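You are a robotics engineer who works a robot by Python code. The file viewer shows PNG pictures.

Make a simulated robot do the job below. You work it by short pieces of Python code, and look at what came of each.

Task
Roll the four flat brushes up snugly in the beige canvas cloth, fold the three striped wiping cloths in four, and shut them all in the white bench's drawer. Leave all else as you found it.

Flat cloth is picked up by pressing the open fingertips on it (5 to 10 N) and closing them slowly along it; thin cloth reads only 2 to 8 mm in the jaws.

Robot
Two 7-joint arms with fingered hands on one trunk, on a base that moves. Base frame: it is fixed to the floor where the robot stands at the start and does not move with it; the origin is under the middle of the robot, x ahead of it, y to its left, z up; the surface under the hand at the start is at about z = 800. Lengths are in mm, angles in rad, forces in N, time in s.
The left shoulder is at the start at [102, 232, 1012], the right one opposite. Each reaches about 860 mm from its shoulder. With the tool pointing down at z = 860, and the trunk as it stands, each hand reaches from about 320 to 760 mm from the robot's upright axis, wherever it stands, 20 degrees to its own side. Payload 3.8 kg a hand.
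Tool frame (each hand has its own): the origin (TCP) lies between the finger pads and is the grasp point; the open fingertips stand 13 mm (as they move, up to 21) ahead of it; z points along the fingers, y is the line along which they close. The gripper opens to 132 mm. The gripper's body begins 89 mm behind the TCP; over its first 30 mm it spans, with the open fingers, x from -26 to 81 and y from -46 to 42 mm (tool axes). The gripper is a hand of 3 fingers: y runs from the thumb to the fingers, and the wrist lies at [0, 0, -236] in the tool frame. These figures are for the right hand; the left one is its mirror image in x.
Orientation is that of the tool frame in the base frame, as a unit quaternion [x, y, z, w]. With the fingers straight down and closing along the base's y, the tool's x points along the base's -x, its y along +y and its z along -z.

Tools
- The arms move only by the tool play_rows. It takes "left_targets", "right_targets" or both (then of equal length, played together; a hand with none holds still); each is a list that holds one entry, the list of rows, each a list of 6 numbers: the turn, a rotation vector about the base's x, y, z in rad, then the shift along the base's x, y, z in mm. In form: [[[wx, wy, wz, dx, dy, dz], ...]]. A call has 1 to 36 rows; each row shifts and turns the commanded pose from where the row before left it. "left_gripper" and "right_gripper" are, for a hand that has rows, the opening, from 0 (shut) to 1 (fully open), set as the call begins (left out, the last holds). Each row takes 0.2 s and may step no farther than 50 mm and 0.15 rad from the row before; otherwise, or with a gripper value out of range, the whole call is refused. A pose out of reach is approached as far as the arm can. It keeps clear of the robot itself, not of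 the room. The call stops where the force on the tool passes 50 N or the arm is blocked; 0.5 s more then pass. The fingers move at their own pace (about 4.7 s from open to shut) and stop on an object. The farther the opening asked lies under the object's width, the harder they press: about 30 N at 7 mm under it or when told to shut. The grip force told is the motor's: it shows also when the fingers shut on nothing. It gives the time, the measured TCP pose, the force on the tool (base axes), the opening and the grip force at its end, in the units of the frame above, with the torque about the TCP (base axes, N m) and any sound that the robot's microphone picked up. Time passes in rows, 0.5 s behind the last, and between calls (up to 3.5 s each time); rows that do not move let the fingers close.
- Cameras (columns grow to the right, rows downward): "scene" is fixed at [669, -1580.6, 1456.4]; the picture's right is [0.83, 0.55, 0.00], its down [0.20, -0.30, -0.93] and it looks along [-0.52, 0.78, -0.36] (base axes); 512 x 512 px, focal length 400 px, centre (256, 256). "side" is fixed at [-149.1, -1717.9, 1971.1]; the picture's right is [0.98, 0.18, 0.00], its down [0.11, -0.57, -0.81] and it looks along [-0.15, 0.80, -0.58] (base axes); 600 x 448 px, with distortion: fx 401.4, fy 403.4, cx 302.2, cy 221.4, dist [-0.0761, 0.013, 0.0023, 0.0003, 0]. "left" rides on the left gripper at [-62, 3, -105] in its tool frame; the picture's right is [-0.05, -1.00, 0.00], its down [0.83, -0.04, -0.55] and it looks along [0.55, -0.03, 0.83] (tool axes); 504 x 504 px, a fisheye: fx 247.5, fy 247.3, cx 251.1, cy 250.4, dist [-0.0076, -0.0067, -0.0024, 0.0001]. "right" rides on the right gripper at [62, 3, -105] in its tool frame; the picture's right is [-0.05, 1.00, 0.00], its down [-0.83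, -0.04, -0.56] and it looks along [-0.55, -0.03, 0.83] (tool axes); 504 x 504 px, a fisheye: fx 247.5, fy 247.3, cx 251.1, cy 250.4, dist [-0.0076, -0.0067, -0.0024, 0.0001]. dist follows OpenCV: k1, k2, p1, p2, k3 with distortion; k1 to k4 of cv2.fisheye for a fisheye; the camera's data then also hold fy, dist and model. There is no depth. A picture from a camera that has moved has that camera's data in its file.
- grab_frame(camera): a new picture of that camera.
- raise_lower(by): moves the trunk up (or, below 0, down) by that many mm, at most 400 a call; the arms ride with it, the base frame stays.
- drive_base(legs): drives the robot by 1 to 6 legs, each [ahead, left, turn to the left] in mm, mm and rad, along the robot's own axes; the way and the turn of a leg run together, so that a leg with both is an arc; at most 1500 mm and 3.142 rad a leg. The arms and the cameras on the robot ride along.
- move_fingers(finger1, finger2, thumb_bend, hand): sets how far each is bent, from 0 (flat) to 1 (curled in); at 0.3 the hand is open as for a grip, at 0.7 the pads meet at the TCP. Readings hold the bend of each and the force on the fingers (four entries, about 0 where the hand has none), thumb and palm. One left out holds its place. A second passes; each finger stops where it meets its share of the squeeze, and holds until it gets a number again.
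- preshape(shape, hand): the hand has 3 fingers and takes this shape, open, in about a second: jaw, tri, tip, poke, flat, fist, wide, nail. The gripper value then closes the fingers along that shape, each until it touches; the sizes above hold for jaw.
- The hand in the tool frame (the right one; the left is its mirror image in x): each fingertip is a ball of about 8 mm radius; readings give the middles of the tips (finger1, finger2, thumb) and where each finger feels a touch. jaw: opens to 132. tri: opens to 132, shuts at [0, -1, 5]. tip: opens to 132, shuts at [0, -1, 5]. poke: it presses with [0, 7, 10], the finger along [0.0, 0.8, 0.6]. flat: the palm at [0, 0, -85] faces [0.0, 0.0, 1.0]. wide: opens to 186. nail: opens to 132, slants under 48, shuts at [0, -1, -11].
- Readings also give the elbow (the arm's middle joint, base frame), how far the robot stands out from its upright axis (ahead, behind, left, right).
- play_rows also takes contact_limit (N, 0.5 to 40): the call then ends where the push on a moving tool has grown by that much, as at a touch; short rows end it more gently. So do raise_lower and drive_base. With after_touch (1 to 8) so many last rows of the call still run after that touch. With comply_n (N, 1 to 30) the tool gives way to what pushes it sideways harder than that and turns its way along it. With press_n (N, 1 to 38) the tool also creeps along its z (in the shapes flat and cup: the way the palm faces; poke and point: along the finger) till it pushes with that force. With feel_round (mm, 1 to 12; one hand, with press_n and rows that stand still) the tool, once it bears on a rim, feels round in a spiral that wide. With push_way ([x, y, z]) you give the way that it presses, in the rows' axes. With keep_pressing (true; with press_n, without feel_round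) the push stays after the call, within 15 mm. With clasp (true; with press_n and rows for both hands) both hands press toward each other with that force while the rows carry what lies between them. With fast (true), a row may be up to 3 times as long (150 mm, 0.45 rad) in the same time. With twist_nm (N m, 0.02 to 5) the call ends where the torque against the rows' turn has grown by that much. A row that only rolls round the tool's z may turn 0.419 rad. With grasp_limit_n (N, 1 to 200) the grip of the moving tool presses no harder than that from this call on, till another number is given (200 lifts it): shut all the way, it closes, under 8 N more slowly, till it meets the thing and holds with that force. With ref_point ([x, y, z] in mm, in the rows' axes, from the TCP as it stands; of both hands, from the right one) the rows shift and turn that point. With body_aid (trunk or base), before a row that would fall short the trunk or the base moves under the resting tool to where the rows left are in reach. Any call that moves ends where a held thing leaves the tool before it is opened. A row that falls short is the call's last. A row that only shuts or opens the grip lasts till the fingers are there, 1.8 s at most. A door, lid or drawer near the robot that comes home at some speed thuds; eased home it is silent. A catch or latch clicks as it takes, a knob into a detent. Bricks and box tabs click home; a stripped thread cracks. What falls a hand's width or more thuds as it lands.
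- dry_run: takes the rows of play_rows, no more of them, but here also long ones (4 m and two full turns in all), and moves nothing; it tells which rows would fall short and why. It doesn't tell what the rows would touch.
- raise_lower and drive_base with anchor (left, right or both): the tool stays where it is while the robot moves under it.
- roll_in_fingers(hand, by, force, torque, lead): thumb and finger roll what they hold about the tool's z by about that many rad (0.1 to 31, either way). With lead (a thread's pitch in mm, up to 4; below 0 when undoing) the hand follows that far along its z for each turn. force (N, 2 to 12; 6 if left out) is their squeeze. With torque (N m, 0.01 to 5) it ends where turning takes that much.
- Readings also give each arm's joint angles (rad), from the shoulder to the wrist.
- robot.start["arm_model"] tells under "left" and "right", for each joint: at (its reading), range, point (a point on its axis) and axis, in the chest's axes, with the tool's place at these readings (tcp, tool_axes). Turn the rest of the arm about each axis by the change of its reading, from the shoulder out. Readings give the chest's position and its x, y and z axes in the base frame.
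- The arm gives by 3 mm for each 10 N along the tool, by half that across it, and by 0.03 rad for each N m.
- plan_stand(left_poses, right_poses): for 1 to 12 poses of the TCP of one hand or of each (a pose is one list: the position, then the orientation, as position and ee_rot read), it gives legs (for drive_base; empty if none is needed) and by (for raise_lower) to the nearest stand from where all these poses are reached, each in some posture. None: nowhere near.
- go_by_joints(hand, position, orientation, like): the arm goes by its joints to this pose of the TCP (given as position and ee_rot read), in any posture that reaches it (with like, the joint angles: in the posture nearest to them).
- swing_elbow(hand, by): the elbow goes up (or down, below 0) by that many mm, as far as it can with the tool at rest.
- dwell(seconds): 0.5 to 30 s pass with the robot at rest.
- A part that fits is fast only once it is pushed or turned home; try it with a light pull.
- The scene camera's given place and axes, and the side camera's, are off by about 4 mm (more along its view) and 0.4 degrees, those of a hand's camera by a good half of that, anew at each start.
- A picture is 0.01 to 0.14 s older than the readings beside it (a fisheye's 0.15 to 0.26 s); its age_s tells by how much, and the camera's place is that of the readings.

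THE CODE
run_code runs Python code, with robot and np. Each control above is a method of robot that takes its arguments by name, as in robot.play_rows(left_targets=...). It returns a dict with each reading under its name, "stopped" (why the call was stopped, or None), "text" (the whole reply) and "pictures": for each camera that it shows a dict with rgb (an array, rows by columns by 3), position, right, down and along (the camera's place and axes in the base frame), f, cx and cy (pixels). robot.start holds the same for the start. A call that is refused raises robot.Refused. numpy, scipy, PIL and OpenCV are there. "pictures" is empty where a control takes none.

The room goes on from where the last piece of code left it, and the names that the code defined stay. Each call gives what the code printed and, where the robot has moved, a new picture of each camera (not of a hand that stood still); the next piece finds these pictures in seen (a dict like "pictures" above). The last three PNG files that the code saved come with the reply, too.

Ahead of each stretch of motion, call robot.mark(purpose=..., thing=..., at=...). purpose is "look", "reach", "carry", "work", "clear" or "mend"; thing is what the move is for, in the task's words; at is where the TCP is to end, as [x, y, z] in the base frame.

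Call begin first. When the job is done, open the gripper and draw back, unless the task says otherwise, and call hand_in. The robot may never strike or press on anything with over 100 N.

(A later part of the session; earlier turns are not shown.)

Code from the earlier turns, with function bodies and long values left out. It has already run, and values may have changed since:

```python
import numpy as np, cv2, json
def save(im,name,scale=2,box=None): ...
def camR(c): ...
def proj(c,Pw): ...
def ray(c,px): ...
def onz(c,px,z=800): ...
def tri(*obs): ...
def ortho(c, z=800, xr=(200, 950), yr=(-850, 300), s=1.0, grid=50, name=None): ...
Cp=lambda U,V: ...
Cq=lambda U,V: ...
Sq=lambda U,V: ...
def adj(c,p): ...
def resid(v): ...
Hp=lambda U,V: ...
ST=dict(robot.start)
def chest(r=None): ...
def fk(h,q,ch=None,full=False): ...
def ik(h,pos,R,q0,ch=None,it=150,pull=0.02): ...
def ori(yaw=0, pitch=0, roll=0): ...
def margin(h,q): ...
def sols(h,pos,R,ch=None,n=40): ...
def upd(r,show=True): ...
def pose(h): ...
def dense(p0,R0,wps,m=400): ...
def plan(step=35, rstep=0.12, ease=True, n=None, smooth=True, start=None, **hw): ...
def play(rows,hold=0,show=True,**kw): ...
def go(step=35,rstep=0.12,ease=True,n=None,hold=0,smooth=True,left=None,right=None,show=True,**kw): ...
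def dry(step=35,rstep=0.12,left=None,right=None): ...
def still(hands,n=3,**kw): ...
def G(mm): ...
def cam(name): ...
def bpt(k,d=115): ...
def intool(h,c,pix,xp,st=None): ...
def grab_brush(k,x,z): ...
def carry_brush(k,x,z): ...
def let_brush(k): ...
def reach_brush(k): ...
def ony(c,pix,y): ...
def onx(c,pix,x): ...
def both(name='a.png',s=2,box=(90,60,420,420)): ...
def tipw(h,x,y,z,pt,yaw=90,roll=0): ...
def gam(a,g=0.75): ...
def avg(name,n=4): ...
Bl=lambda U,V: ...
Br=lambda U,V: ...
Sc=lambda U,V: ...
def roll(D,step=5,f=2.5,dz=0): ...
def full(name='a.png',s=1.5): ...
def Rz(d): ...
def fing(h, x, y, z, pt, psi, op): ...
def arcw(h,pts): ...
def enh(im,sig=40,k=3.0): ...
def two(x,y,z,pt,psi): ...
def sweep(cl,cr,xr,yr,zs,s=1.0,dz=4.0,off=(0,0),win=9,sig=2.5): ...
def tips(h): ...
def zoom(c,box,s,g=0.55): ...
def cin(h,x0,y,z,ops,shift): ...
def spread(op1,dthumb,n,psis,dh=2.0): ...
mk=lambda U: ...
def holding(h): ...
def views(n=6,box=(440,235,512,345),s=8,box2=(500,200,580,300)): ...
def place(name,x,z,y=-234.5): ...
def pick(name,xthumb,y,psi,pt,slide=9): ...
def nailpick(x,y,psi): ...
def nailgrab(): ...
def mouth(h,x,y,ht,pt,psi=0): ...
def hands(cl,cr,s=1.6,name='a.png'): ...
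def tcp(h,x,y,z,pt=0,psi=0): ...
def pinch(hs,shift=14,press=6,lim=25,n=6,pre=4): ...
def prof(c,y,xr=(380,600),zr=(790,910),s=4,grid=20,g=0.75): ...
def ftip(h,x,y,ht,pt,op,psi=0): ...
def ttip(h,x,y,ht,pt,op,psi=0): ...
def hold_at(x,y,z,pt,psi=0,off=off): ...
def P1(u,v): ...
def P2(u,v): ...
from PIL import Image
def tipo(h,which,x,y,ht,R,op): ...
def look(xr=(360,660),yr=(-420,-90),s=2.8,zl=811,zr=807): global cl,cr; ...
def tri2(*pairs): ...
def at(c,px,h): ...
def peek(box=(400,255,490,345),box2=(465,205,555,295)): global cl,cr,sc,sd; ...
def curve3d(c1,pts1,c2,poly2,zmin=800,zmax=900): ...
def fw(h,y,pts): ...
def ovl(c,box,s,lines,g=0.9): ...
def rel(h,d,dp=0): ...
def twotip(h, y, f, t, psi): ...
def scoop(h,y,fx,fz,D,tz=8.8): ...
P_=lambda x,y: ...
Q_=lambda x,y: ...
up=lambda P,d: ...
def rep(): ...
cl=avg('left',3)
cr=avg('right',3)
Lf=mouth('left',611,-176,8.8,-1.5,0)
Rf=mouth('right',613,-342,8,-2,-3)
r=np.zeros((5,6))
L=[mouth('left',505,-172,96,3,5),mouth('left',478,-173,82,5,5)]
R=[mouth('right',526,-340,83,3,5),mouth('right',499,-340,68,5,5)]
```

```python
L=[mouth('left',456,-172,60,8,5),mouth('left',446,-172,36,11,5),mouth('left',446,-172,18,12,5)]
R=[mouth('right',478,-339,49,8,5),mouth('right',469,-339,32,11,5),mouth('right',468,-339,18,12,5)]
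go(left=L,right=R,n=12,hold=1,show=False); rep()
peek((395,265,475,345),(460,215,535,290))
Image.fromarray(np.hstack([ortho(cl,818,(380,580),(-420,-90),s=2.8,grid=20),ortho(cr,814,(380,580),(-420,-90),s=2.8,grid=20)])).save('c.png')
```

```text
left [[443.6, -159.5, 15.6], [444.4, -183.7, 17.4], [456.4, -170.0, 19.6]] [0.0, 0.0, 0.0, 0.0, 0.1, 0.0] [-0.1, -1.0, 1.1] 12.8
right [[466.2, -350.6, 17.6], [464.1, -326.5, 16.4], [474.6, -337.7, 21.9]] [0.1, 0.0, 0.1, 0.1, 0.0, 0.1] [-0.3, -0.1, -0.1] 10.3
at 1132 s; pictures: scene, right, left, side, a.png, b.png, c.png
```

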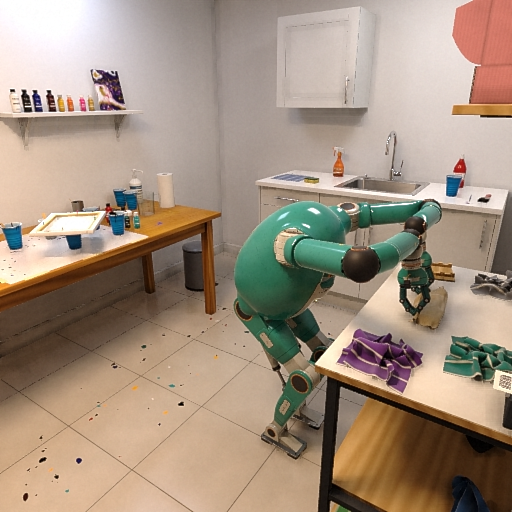

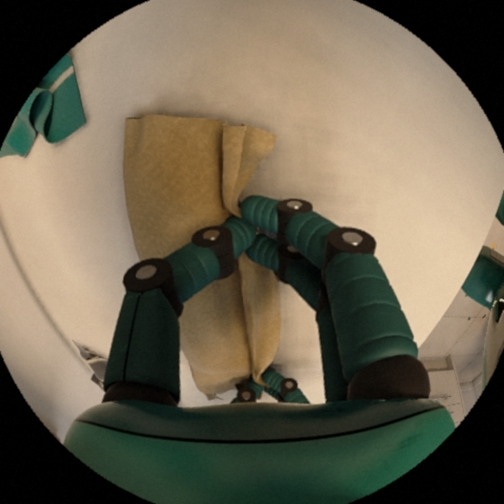

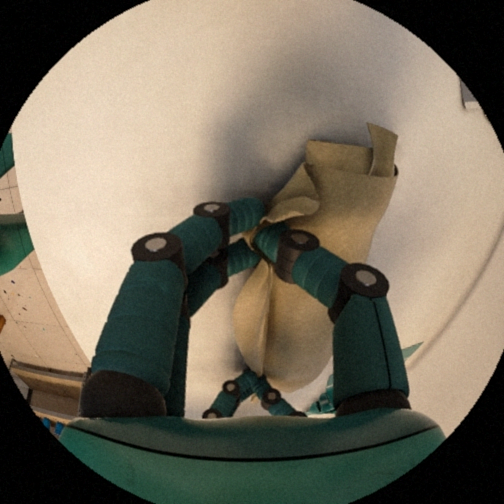

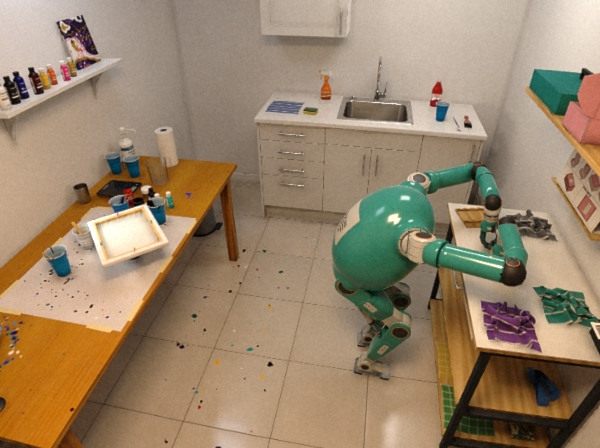

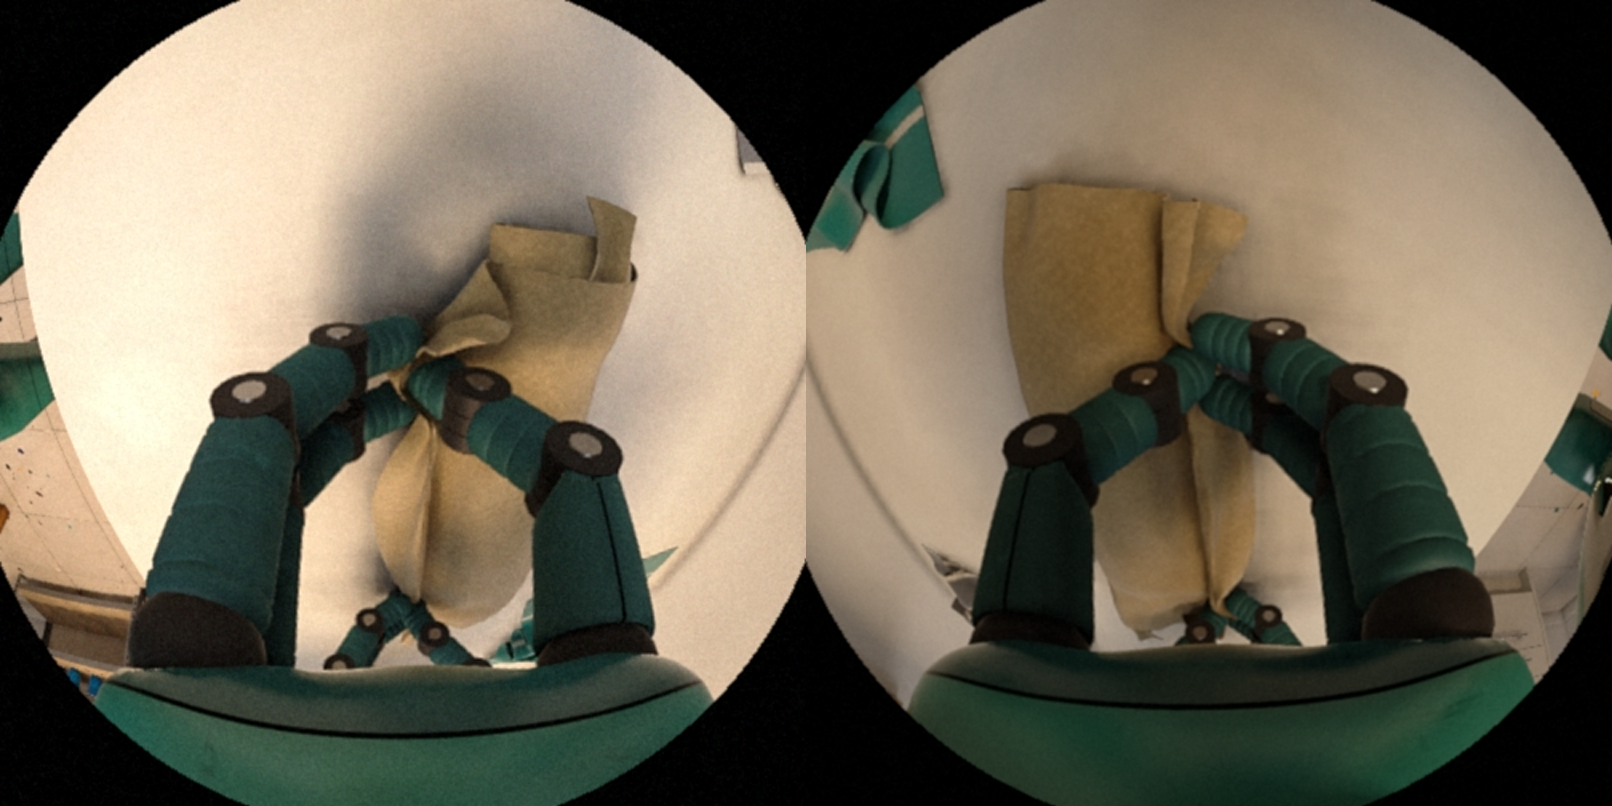

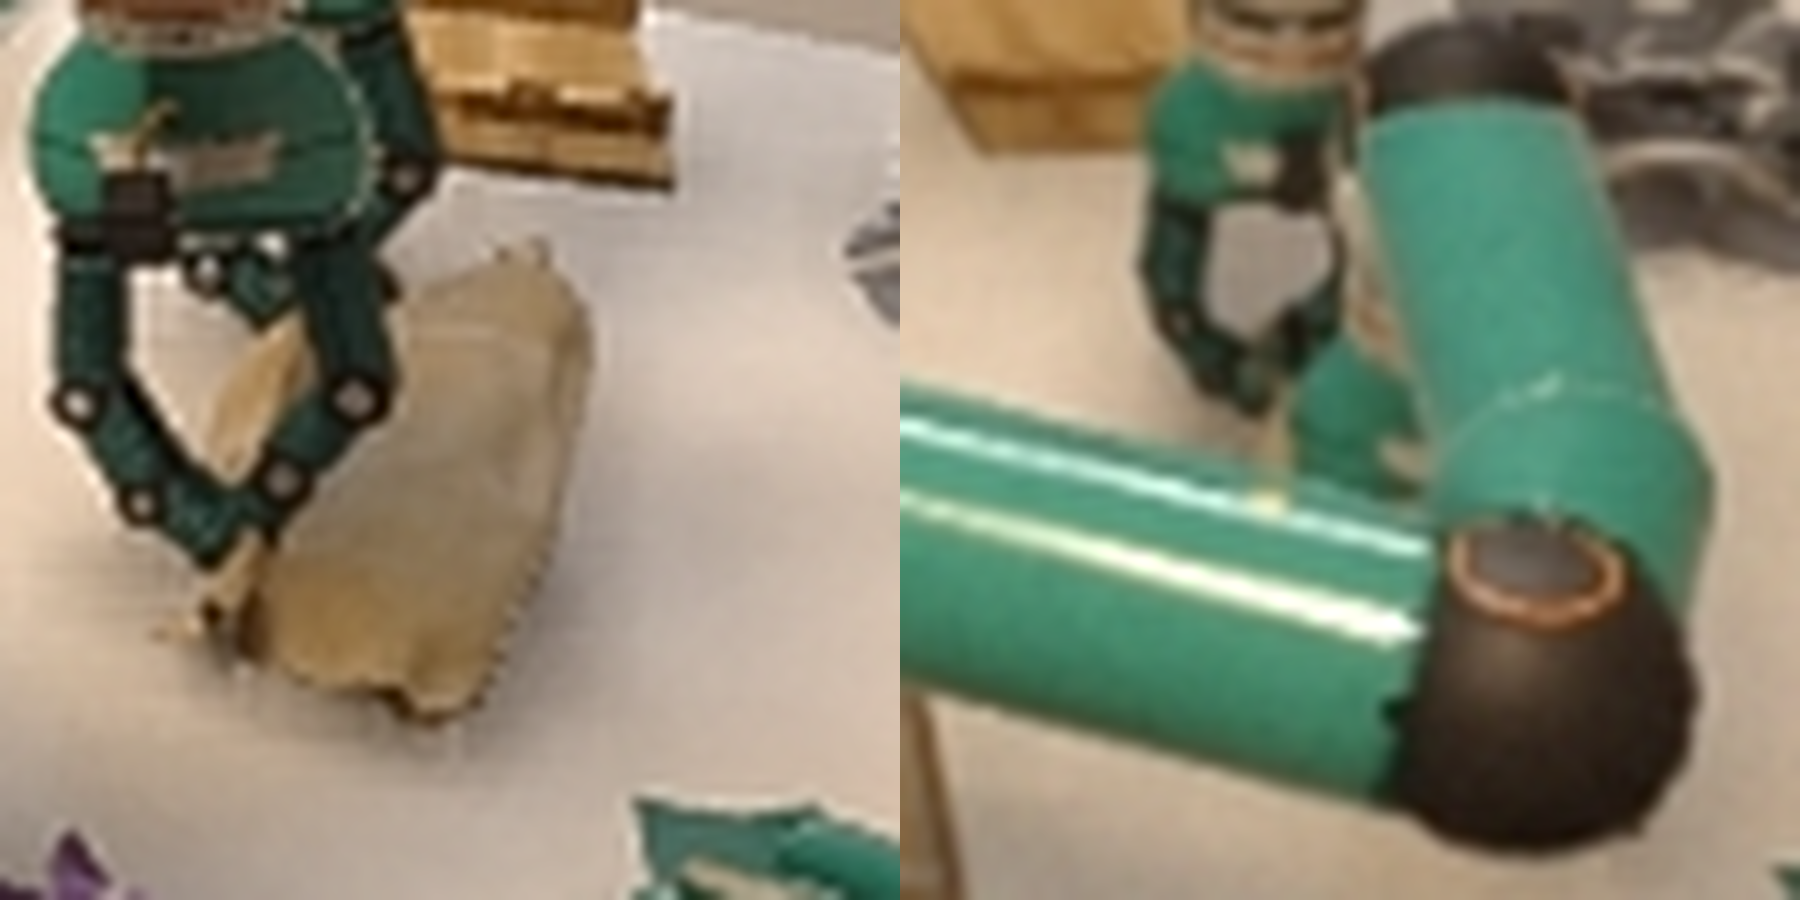

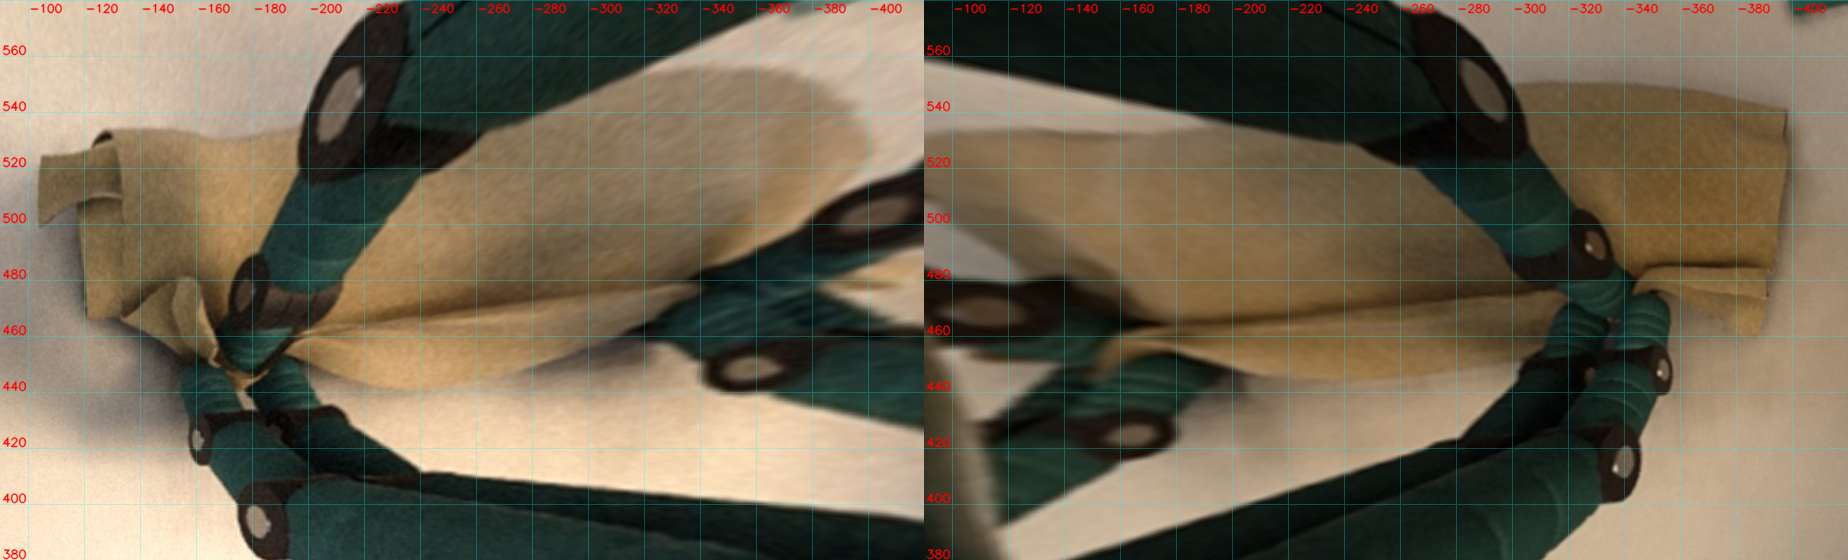

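```python
robot.mark(purpose='carry',thing='roll of brushes',at=[345,-252,820])
L=[mouth('left',430,-171,14,12,4),mouth('left',385,-169,13,10,2),mouth('left',343,-167,13,8,0)]
R=[mouth('right',447,-338,14,12,4),mouth('right',395,-337,13,10,2),mouth('right',347,-336,13,8,0)]
dry(left=L,right=R)
go(left=L,right=R,n=14,hold=1,show=False); rep()
peek((365,265,445,345),(445,215,520,290))
Image.fromarray(np.hstack([ortho(cl,818,(280,480),(-420,-90),s=2.8,grid=20),ortho(cr,814,(280,480),(-420,-90),s=2.8,grid=20)])).save('c.png')
```

```text
5 rows: every row is in reach
left fingertips at the last pose, as now bent (base frame): [[337.0, -155.0, 818.0], [337.0, -179.0, 819.0], [349.0, -167.0, 821.0]]
right fingertips at the last pose, as now bent (base frame): [[344.0, -348.0, 815.0], [344.0, -324.0, 814.0], [354.0, -336.0, 818.0]]
left [[340.2, -155.4, 11.7], [339.0, -179.5, 13.7], [352.3, -166.9, 14.9]] [0.1, 0.0, 0.0, 0.0, 0.0, 0.0] [-0.3, -1.0, 0.9] 12.8
right [[344.3, -347.2, 13.0], [344.0, -323.0, 11.9], [354.0, -335.0, 16.7]] [0.0, 0.1, 0.1, 0.0, 0.1, 0.0] [0.0, 0.3, 0.0] 10.3
at 1138 s; pictures: scene, right, left, side, a.png, b.png, c.png
```

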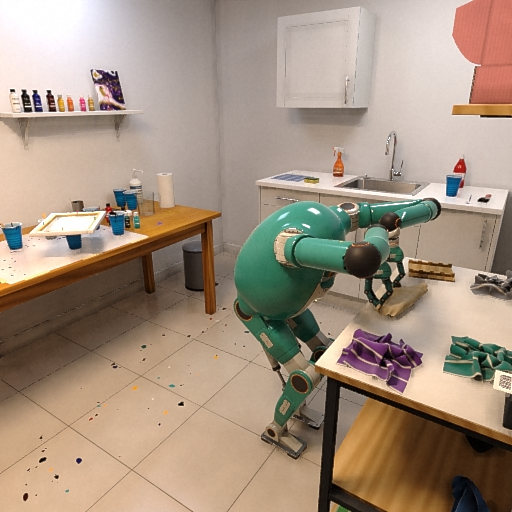

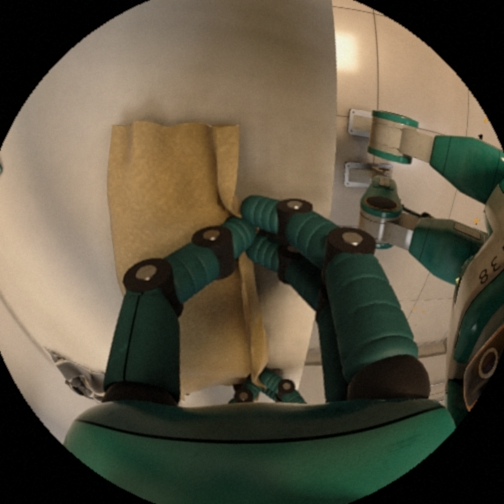

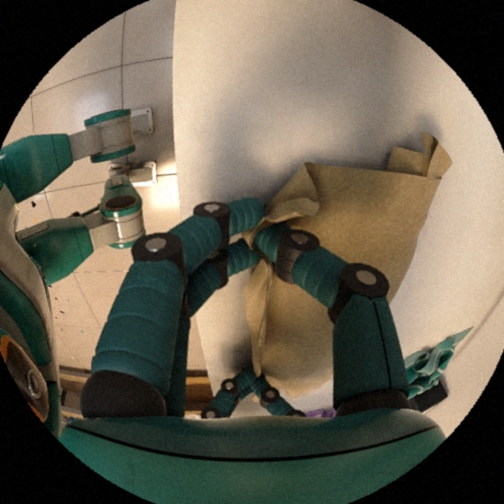

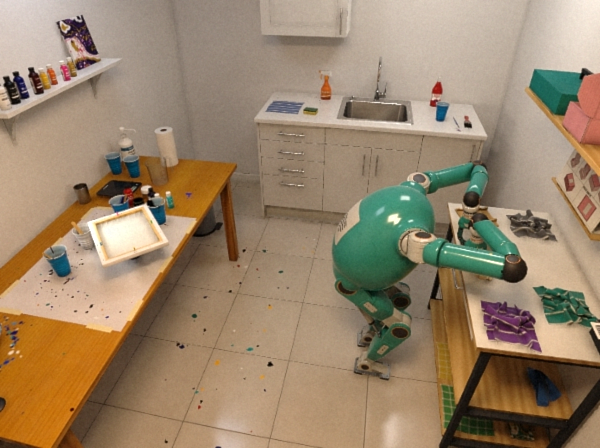

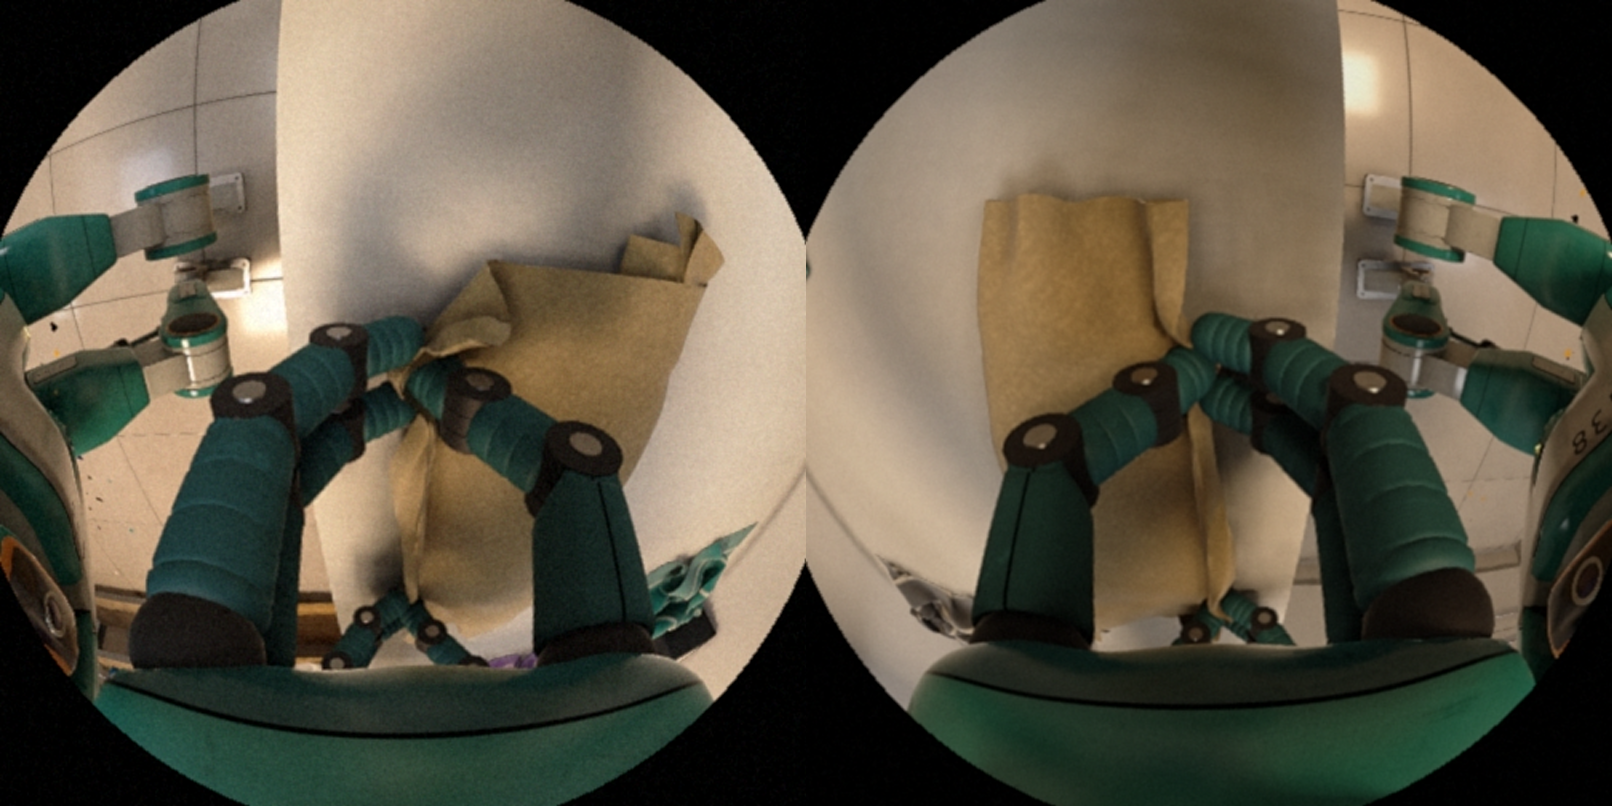

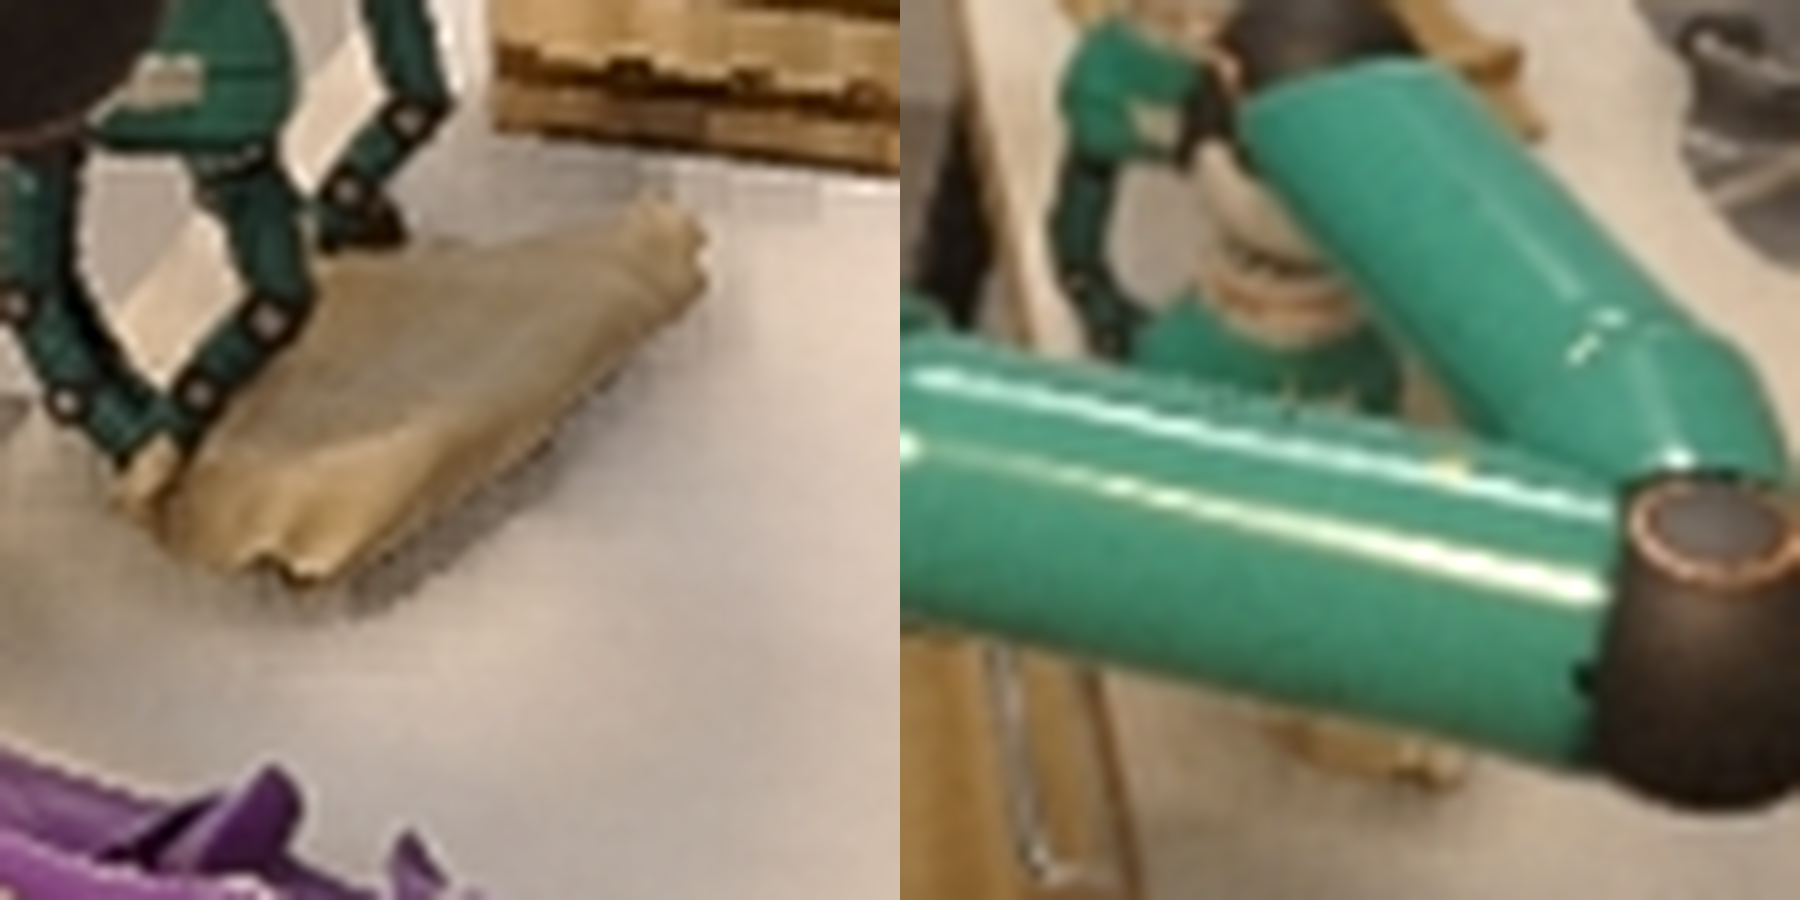

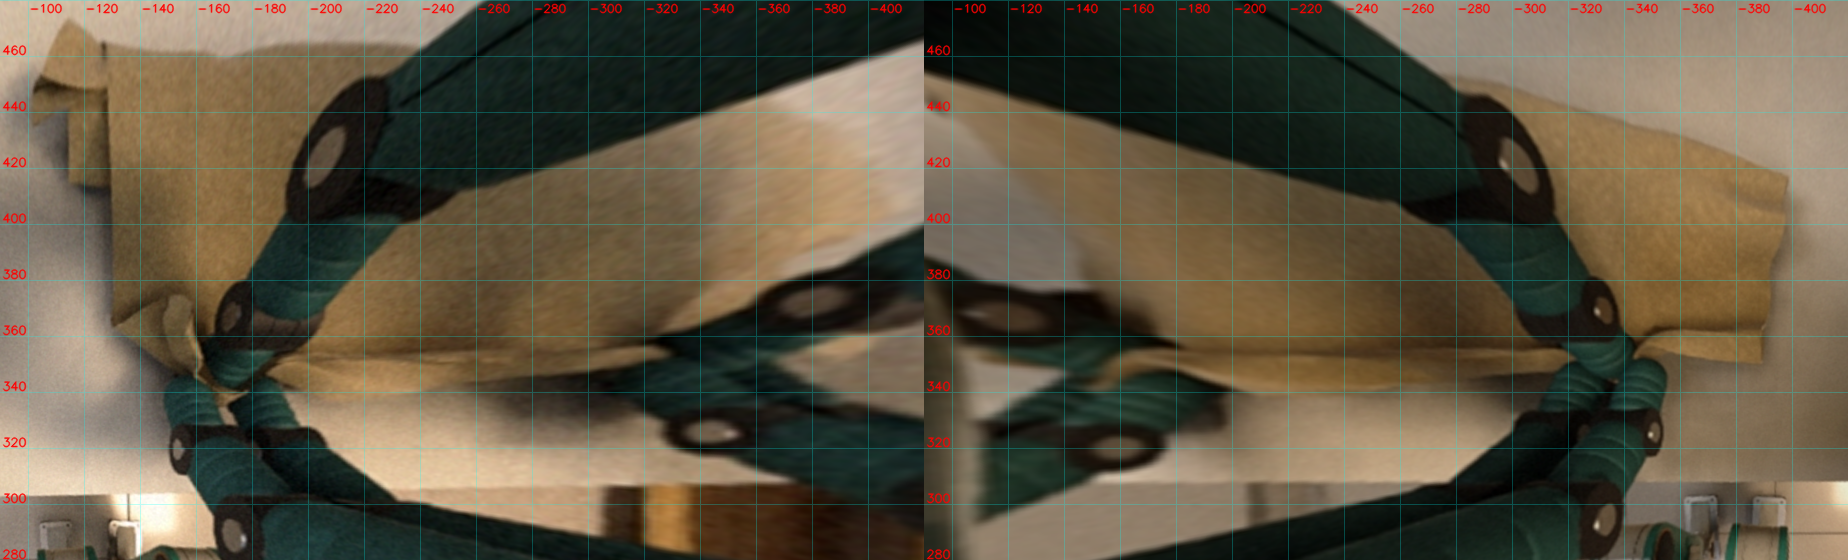

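```python
robot.mark(purpose='clear',thing='roll of brushes',at=[330,-252,880])
r=np.zeros((5,6)); r[:,3]=-2.6; r[:,5]=0.3
play({'left':r,'right':r},left_gripper=G(22),right_gripper=G(22),show=False); rep()
L=[ttip('left',338,-167,14,6,22),ttip('left',330,-167,18,4,22),mouth('left',335,-165,70,0,0),mouth('left',385,-160,110,0,0)]
R=[ttip('right',340,-335,14,6,22),ttip('right',332,-335,18,4,22),mouth('right',338,-340,70,0,0),mouth('right',385,-350,110,0,0)]
go(left=L,right=R,n=14,hold=1,show=False); rep()
look(xr=(280,520),zl=816,zr=812)
sc=avg('scene',5); sd=avg('side',5)
Image.fromarray(np.hstack([zoom(sc,(365,270,445,335),13,0.85),zoom(sd,(440,225,515,290),13,0.85)])).save('b.png')
```

```text
left [[311.1, -155.7, 12.5], [310.2, -179.0, 13.0], [350.5, -167.2, 18.8]] [0.0, 0.0, 0.0, 0.1, 0.0, 0.1] [-0.3, 0.3, 0.9] 40.3
right [[314.9, -347.9, 11.5], [316.1, -323.8, 11.8], [353.5, -335.6, 17.8]] [0.1, 0.1, 0.0, 0.0, 0.1, 0.0] [-0.3, -0.9, -0.4] 38.5
left [[365.9, -148.7, 109.3], [365.1, -172.0, 109.9], [405.8, -160.3, 110.2]] [0.1, 0.1, 0.0, 0.0, 0.1, 0.1] [-0.7, -0.2, 1.0] 40.3
right [[365.2, -361.9, 109.5], [366.6, -337.9, 109.6], [404.3, -349.8, 110.7]] [0.0, 0.1, 0.0, 0.0, 0.0, 0.0] [-0.2, -0.9, -0.5] 38.5
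at 1143 s; pictures: scene, right, left, side, a.png, c.png
```

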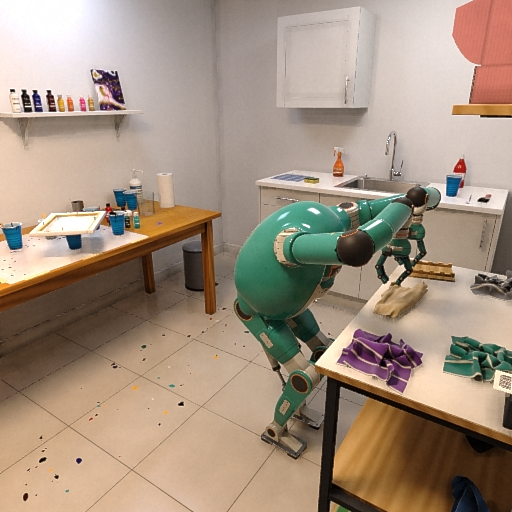

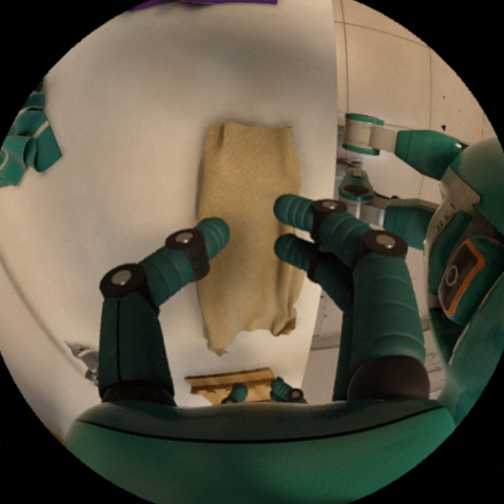

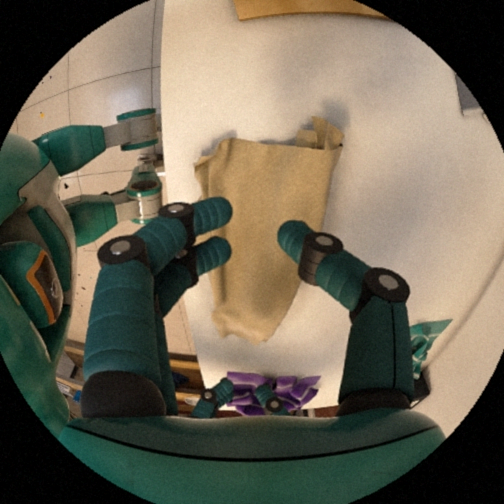

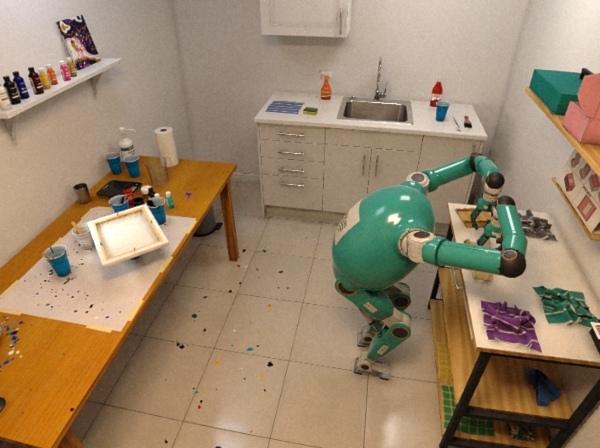

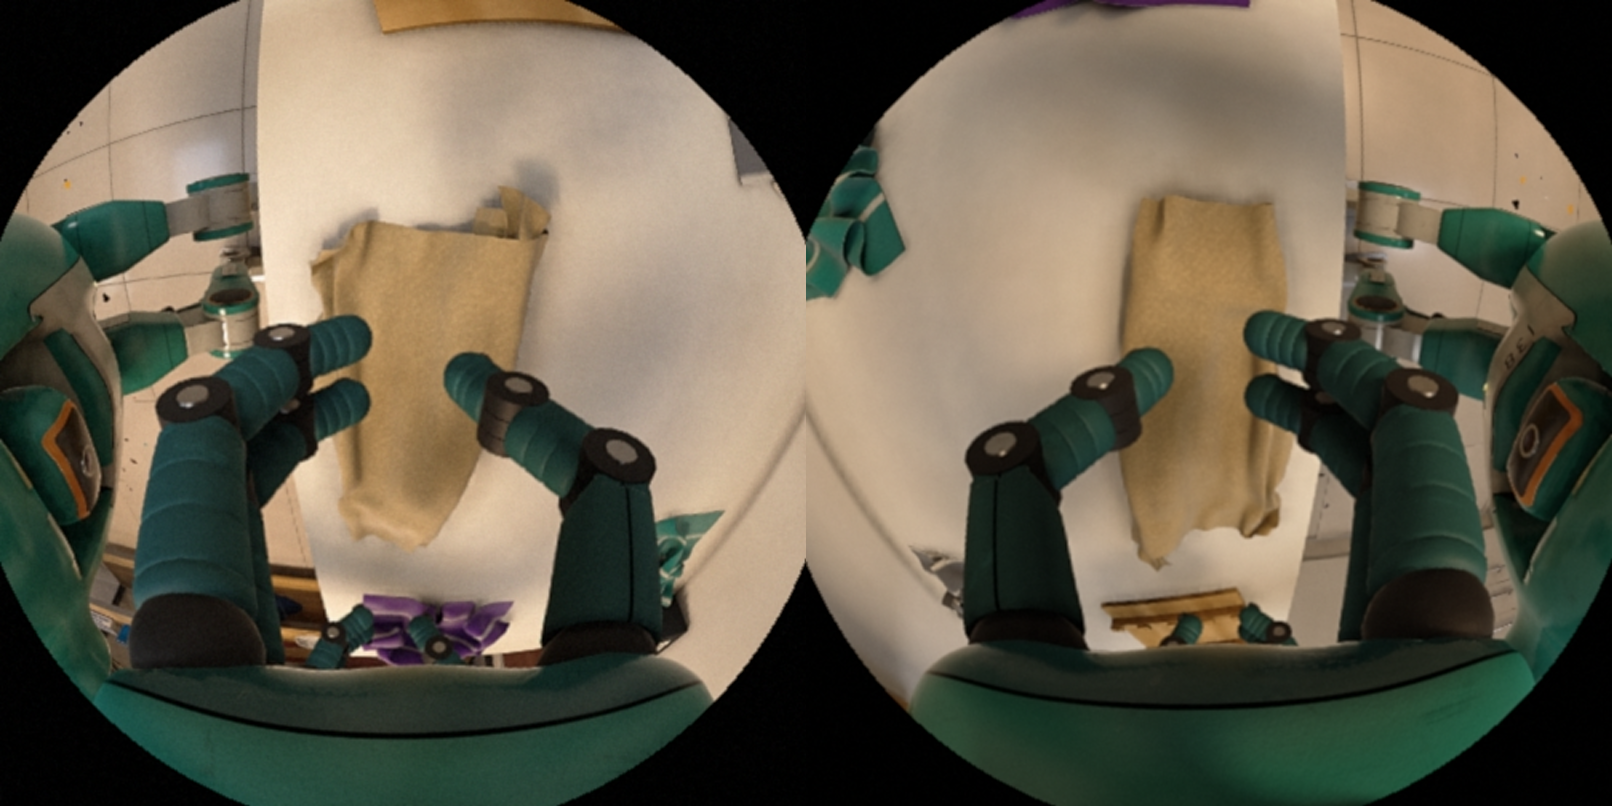

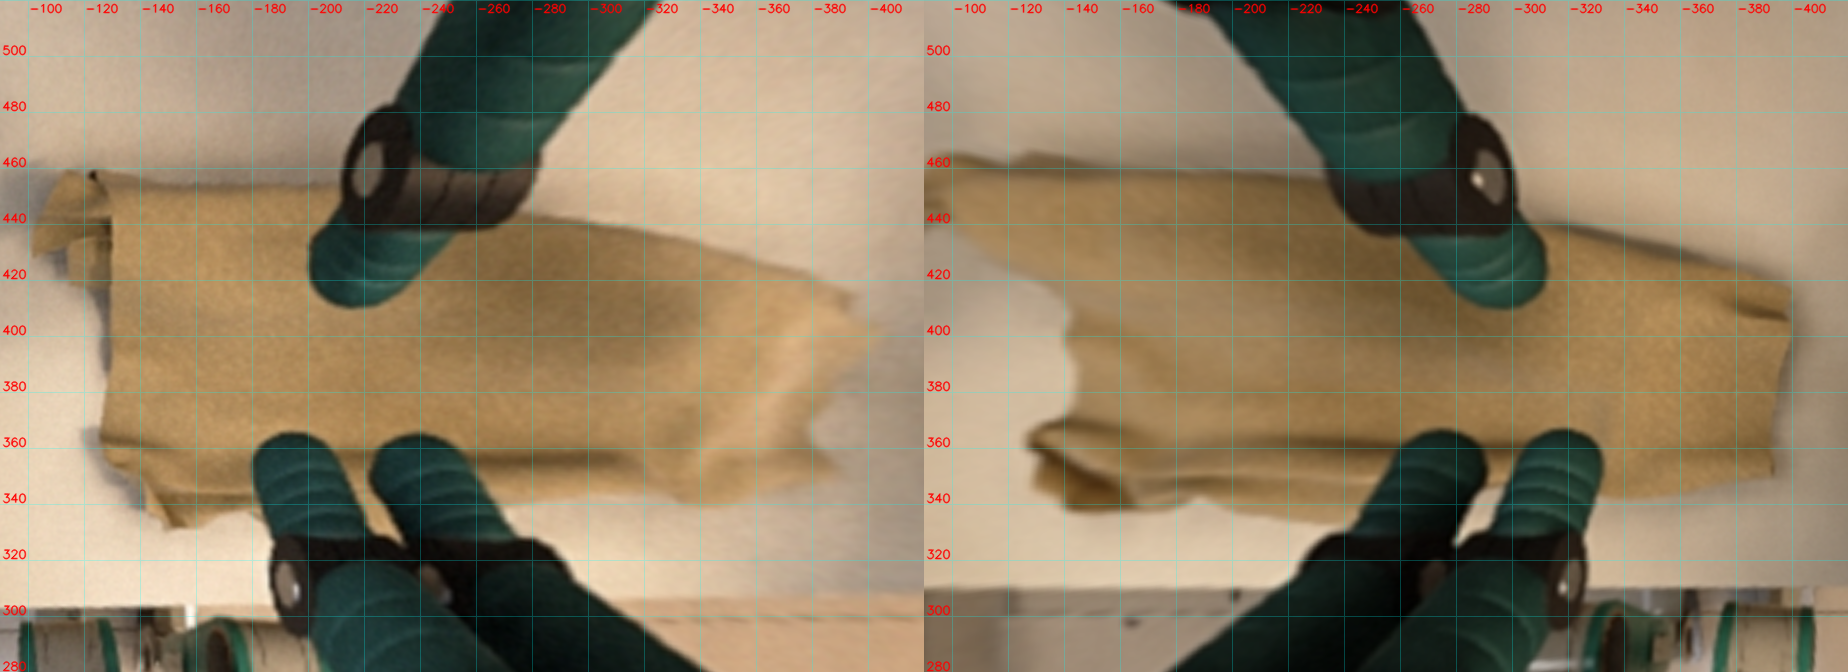

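```python
sc=avg('scene',8); sd=avg('side',8)
a=ortho(sc,803,(280,860),(-780,-360),s=1.9,grid=50); b=ortho(sd,803,(280,860),(-780,-360),s=1.9,grid=50)
Image.fromarray(np.hstack([a,b])).save('a.png')
Image.fromarray(np.hstack([zoom(sc,(330,320,430,400),10,0.85),zoom(sd,(470,285,560,365),10,0.85)])).save('b.png')
print(ST['robot x, y, heading'],ST['stands out'],ST['chest position'],ST['trunk travel left (down, up)'])
print(ST['text'][-900:])
```

```text
[-14.0, -247.1, -0.005] [460.0, 290.0, 450.0, 460.0] [41.1, -249.7, 1001.5] [-300.0, 182.0]
bow: [366.0, 132.1, 1089.2]
right_position: [384.8, -350.0, 917.6]
right_ee_rot: [-0.707, 0.708, -0.003, 0.002]
right_force: [-0.2, -0.9, -0.5]
right_wrist_torque: [0.12, -0.03, -0.02]
right_opening: 22.8
right_grasp_force: 0.1
right_shape: jaw
right_bend: [0.63, 0.63, 0.63]
right_finger forces: [0.0, 0.1, 0.0, 0.0, 0.0, 0.0]
right_fingertips: [[11.9, 19.6, 5.3], [-12.1, 18.3, 5.2], [-0.2, -19.5, 4.3]]
right_joint angles: [2.307, 1.126, -1.183, 2.119, 1.974, -1.686, -1.59]
right_elbow: [350.0, -643.0, 1108.9]
left joints allow a turn about the tool's z of: [4.712, -1.396]
right joints allow a turn about the tool's z of: [4.712, -1.396]
trunk travel left (down, up): [-300.0, 182.0]
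robot x, y, heading: [-14.0, -247.1, -0.005]
stands out: [460.0, 290.0, 450.0, 460.0]
chest position: [41.1, -249.7, 1001.5]
chest axes: [[0.843, -0.0048, -0.5379], [0.0057, 1.0, 0.0], [0.5379, -0.0031, 0.843]]
at 1143 s; pictures: a.png, b.png
```

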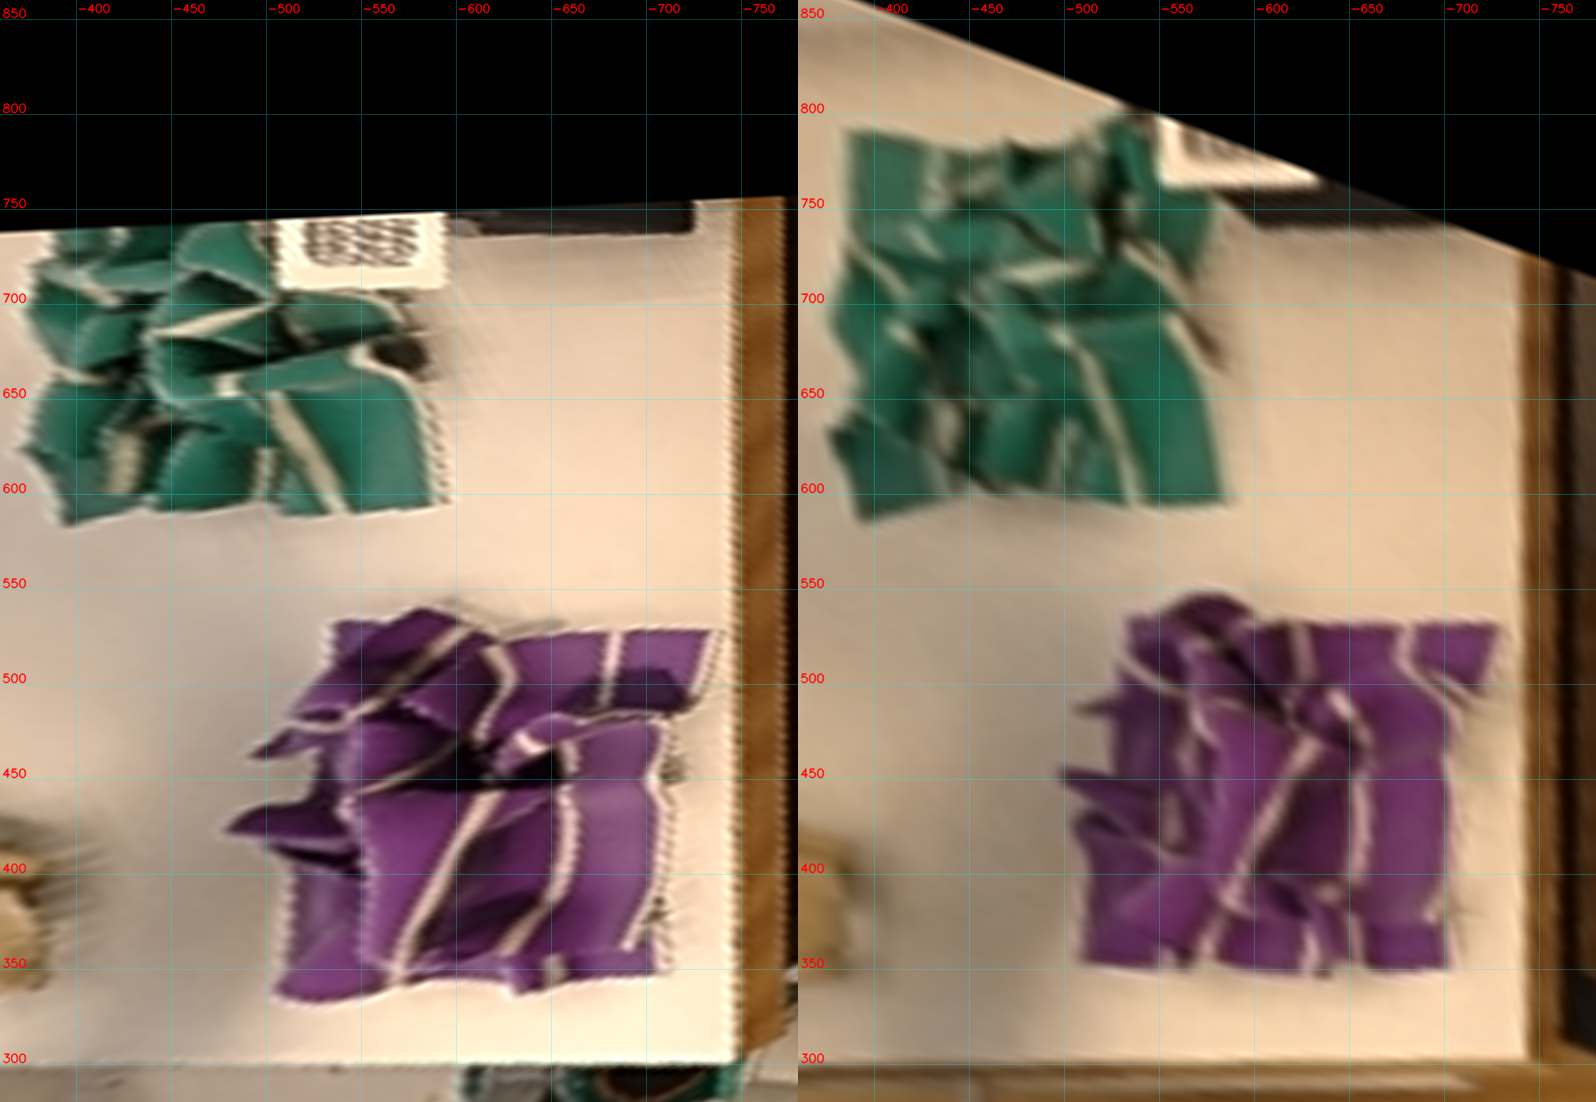

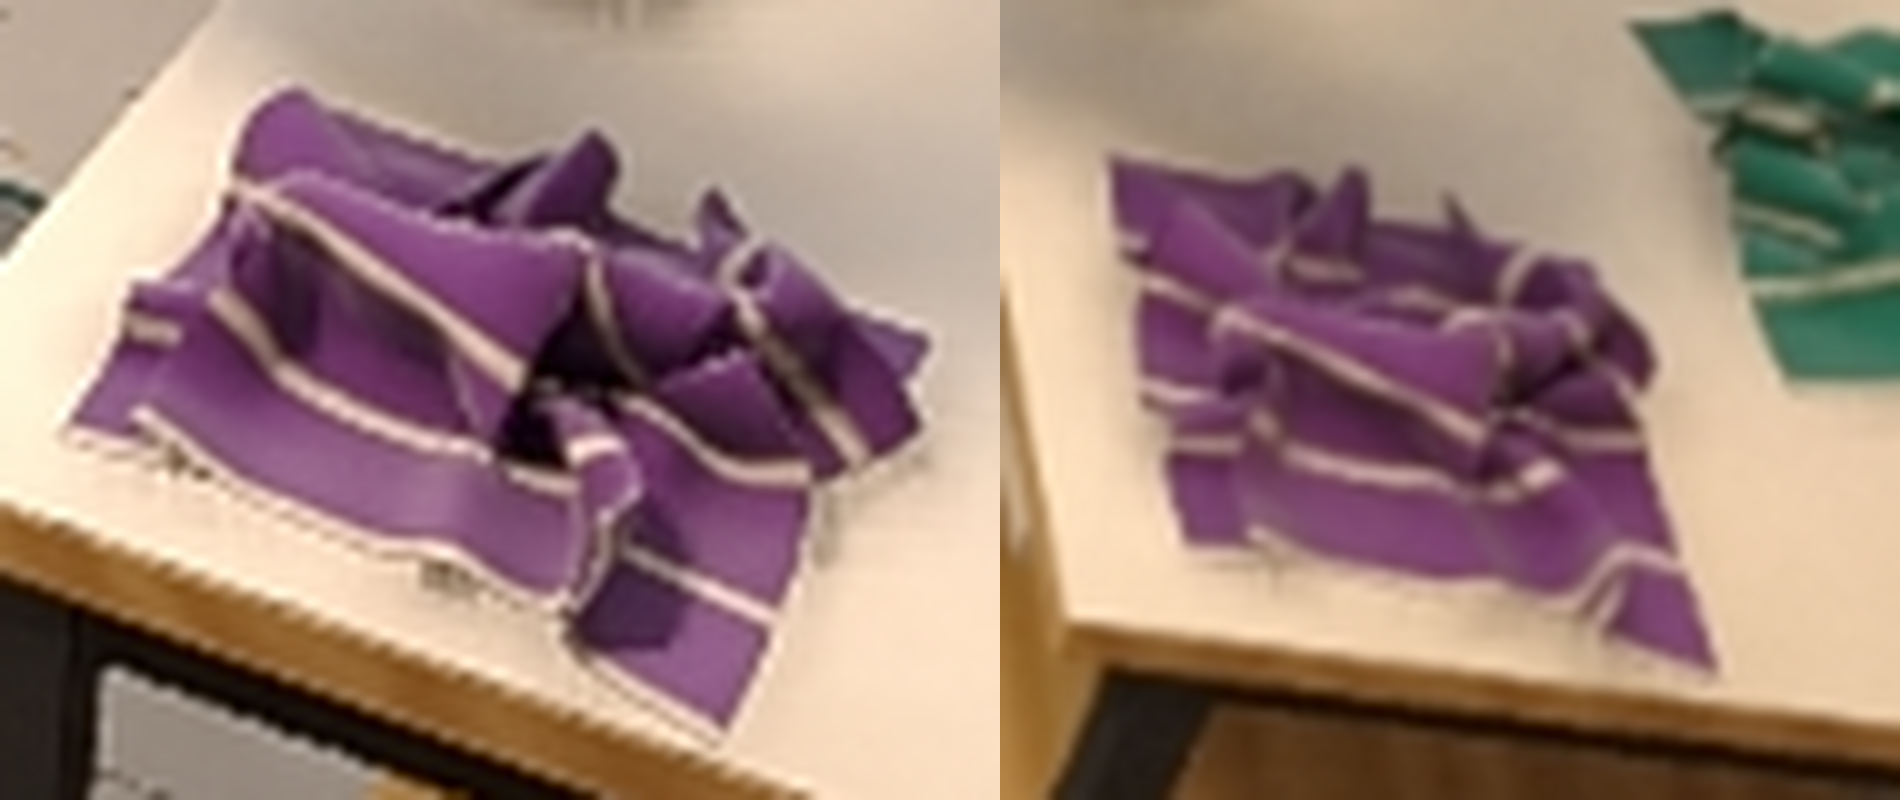

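```python
robot.mark(purpose='reach',thing='purple striped wiping cloth',at=[515,-630,880])
upd(robot.drive_base(legs=[[0,-345,0.005]])); print(ST['robot x, y, heading'])
L=[mouth('left',470,-535,95,0,0),mouth('left',522,-552,72,0,0)]
R=[mouth('right',470,-703,90,0,0),mouth('right',516,-703,60,0,0)]
go(left=L,right=R,hold=1,left_gripper=G(28),right_gripper=G(28),show=False); rep()
look(xr=(320,620),yr=(-780,-460),s=2.8,zl=807,zr=803)
```

```text
t=1146.5 stop=None
 l p=[380.2, -499.9, 921.1] F=[-0.9, -0.2, 0.7] open=21.9 g=0.0
 r p=[384.5, -689.7, 917.5] F=[-0.3, -0.8, -0.4] open=22.8 g=0.0
[-18.8, -591.4, 0.001]
left [[500.6, -539.7, 71.5], [500.2, -563.8, 72.0], [545.3, -551.8, 73.0]] [0.1, 0.0, 0.0, 0.0, 0.1, 0.1] [-0.4, -0.1, 1.3] 44.9
right [[493.8, -715.5, 60.2], [494.4, -692.2, 59.6], [539.7, -703.0, 61.5]] [0.0, 0.0, 0.0, 0.1, 0.1, 0.0] [-0.4, -1.0, -0.3] 45.6
at 1148 s; pictures: scene, right, left, side, a.png, c.png
```

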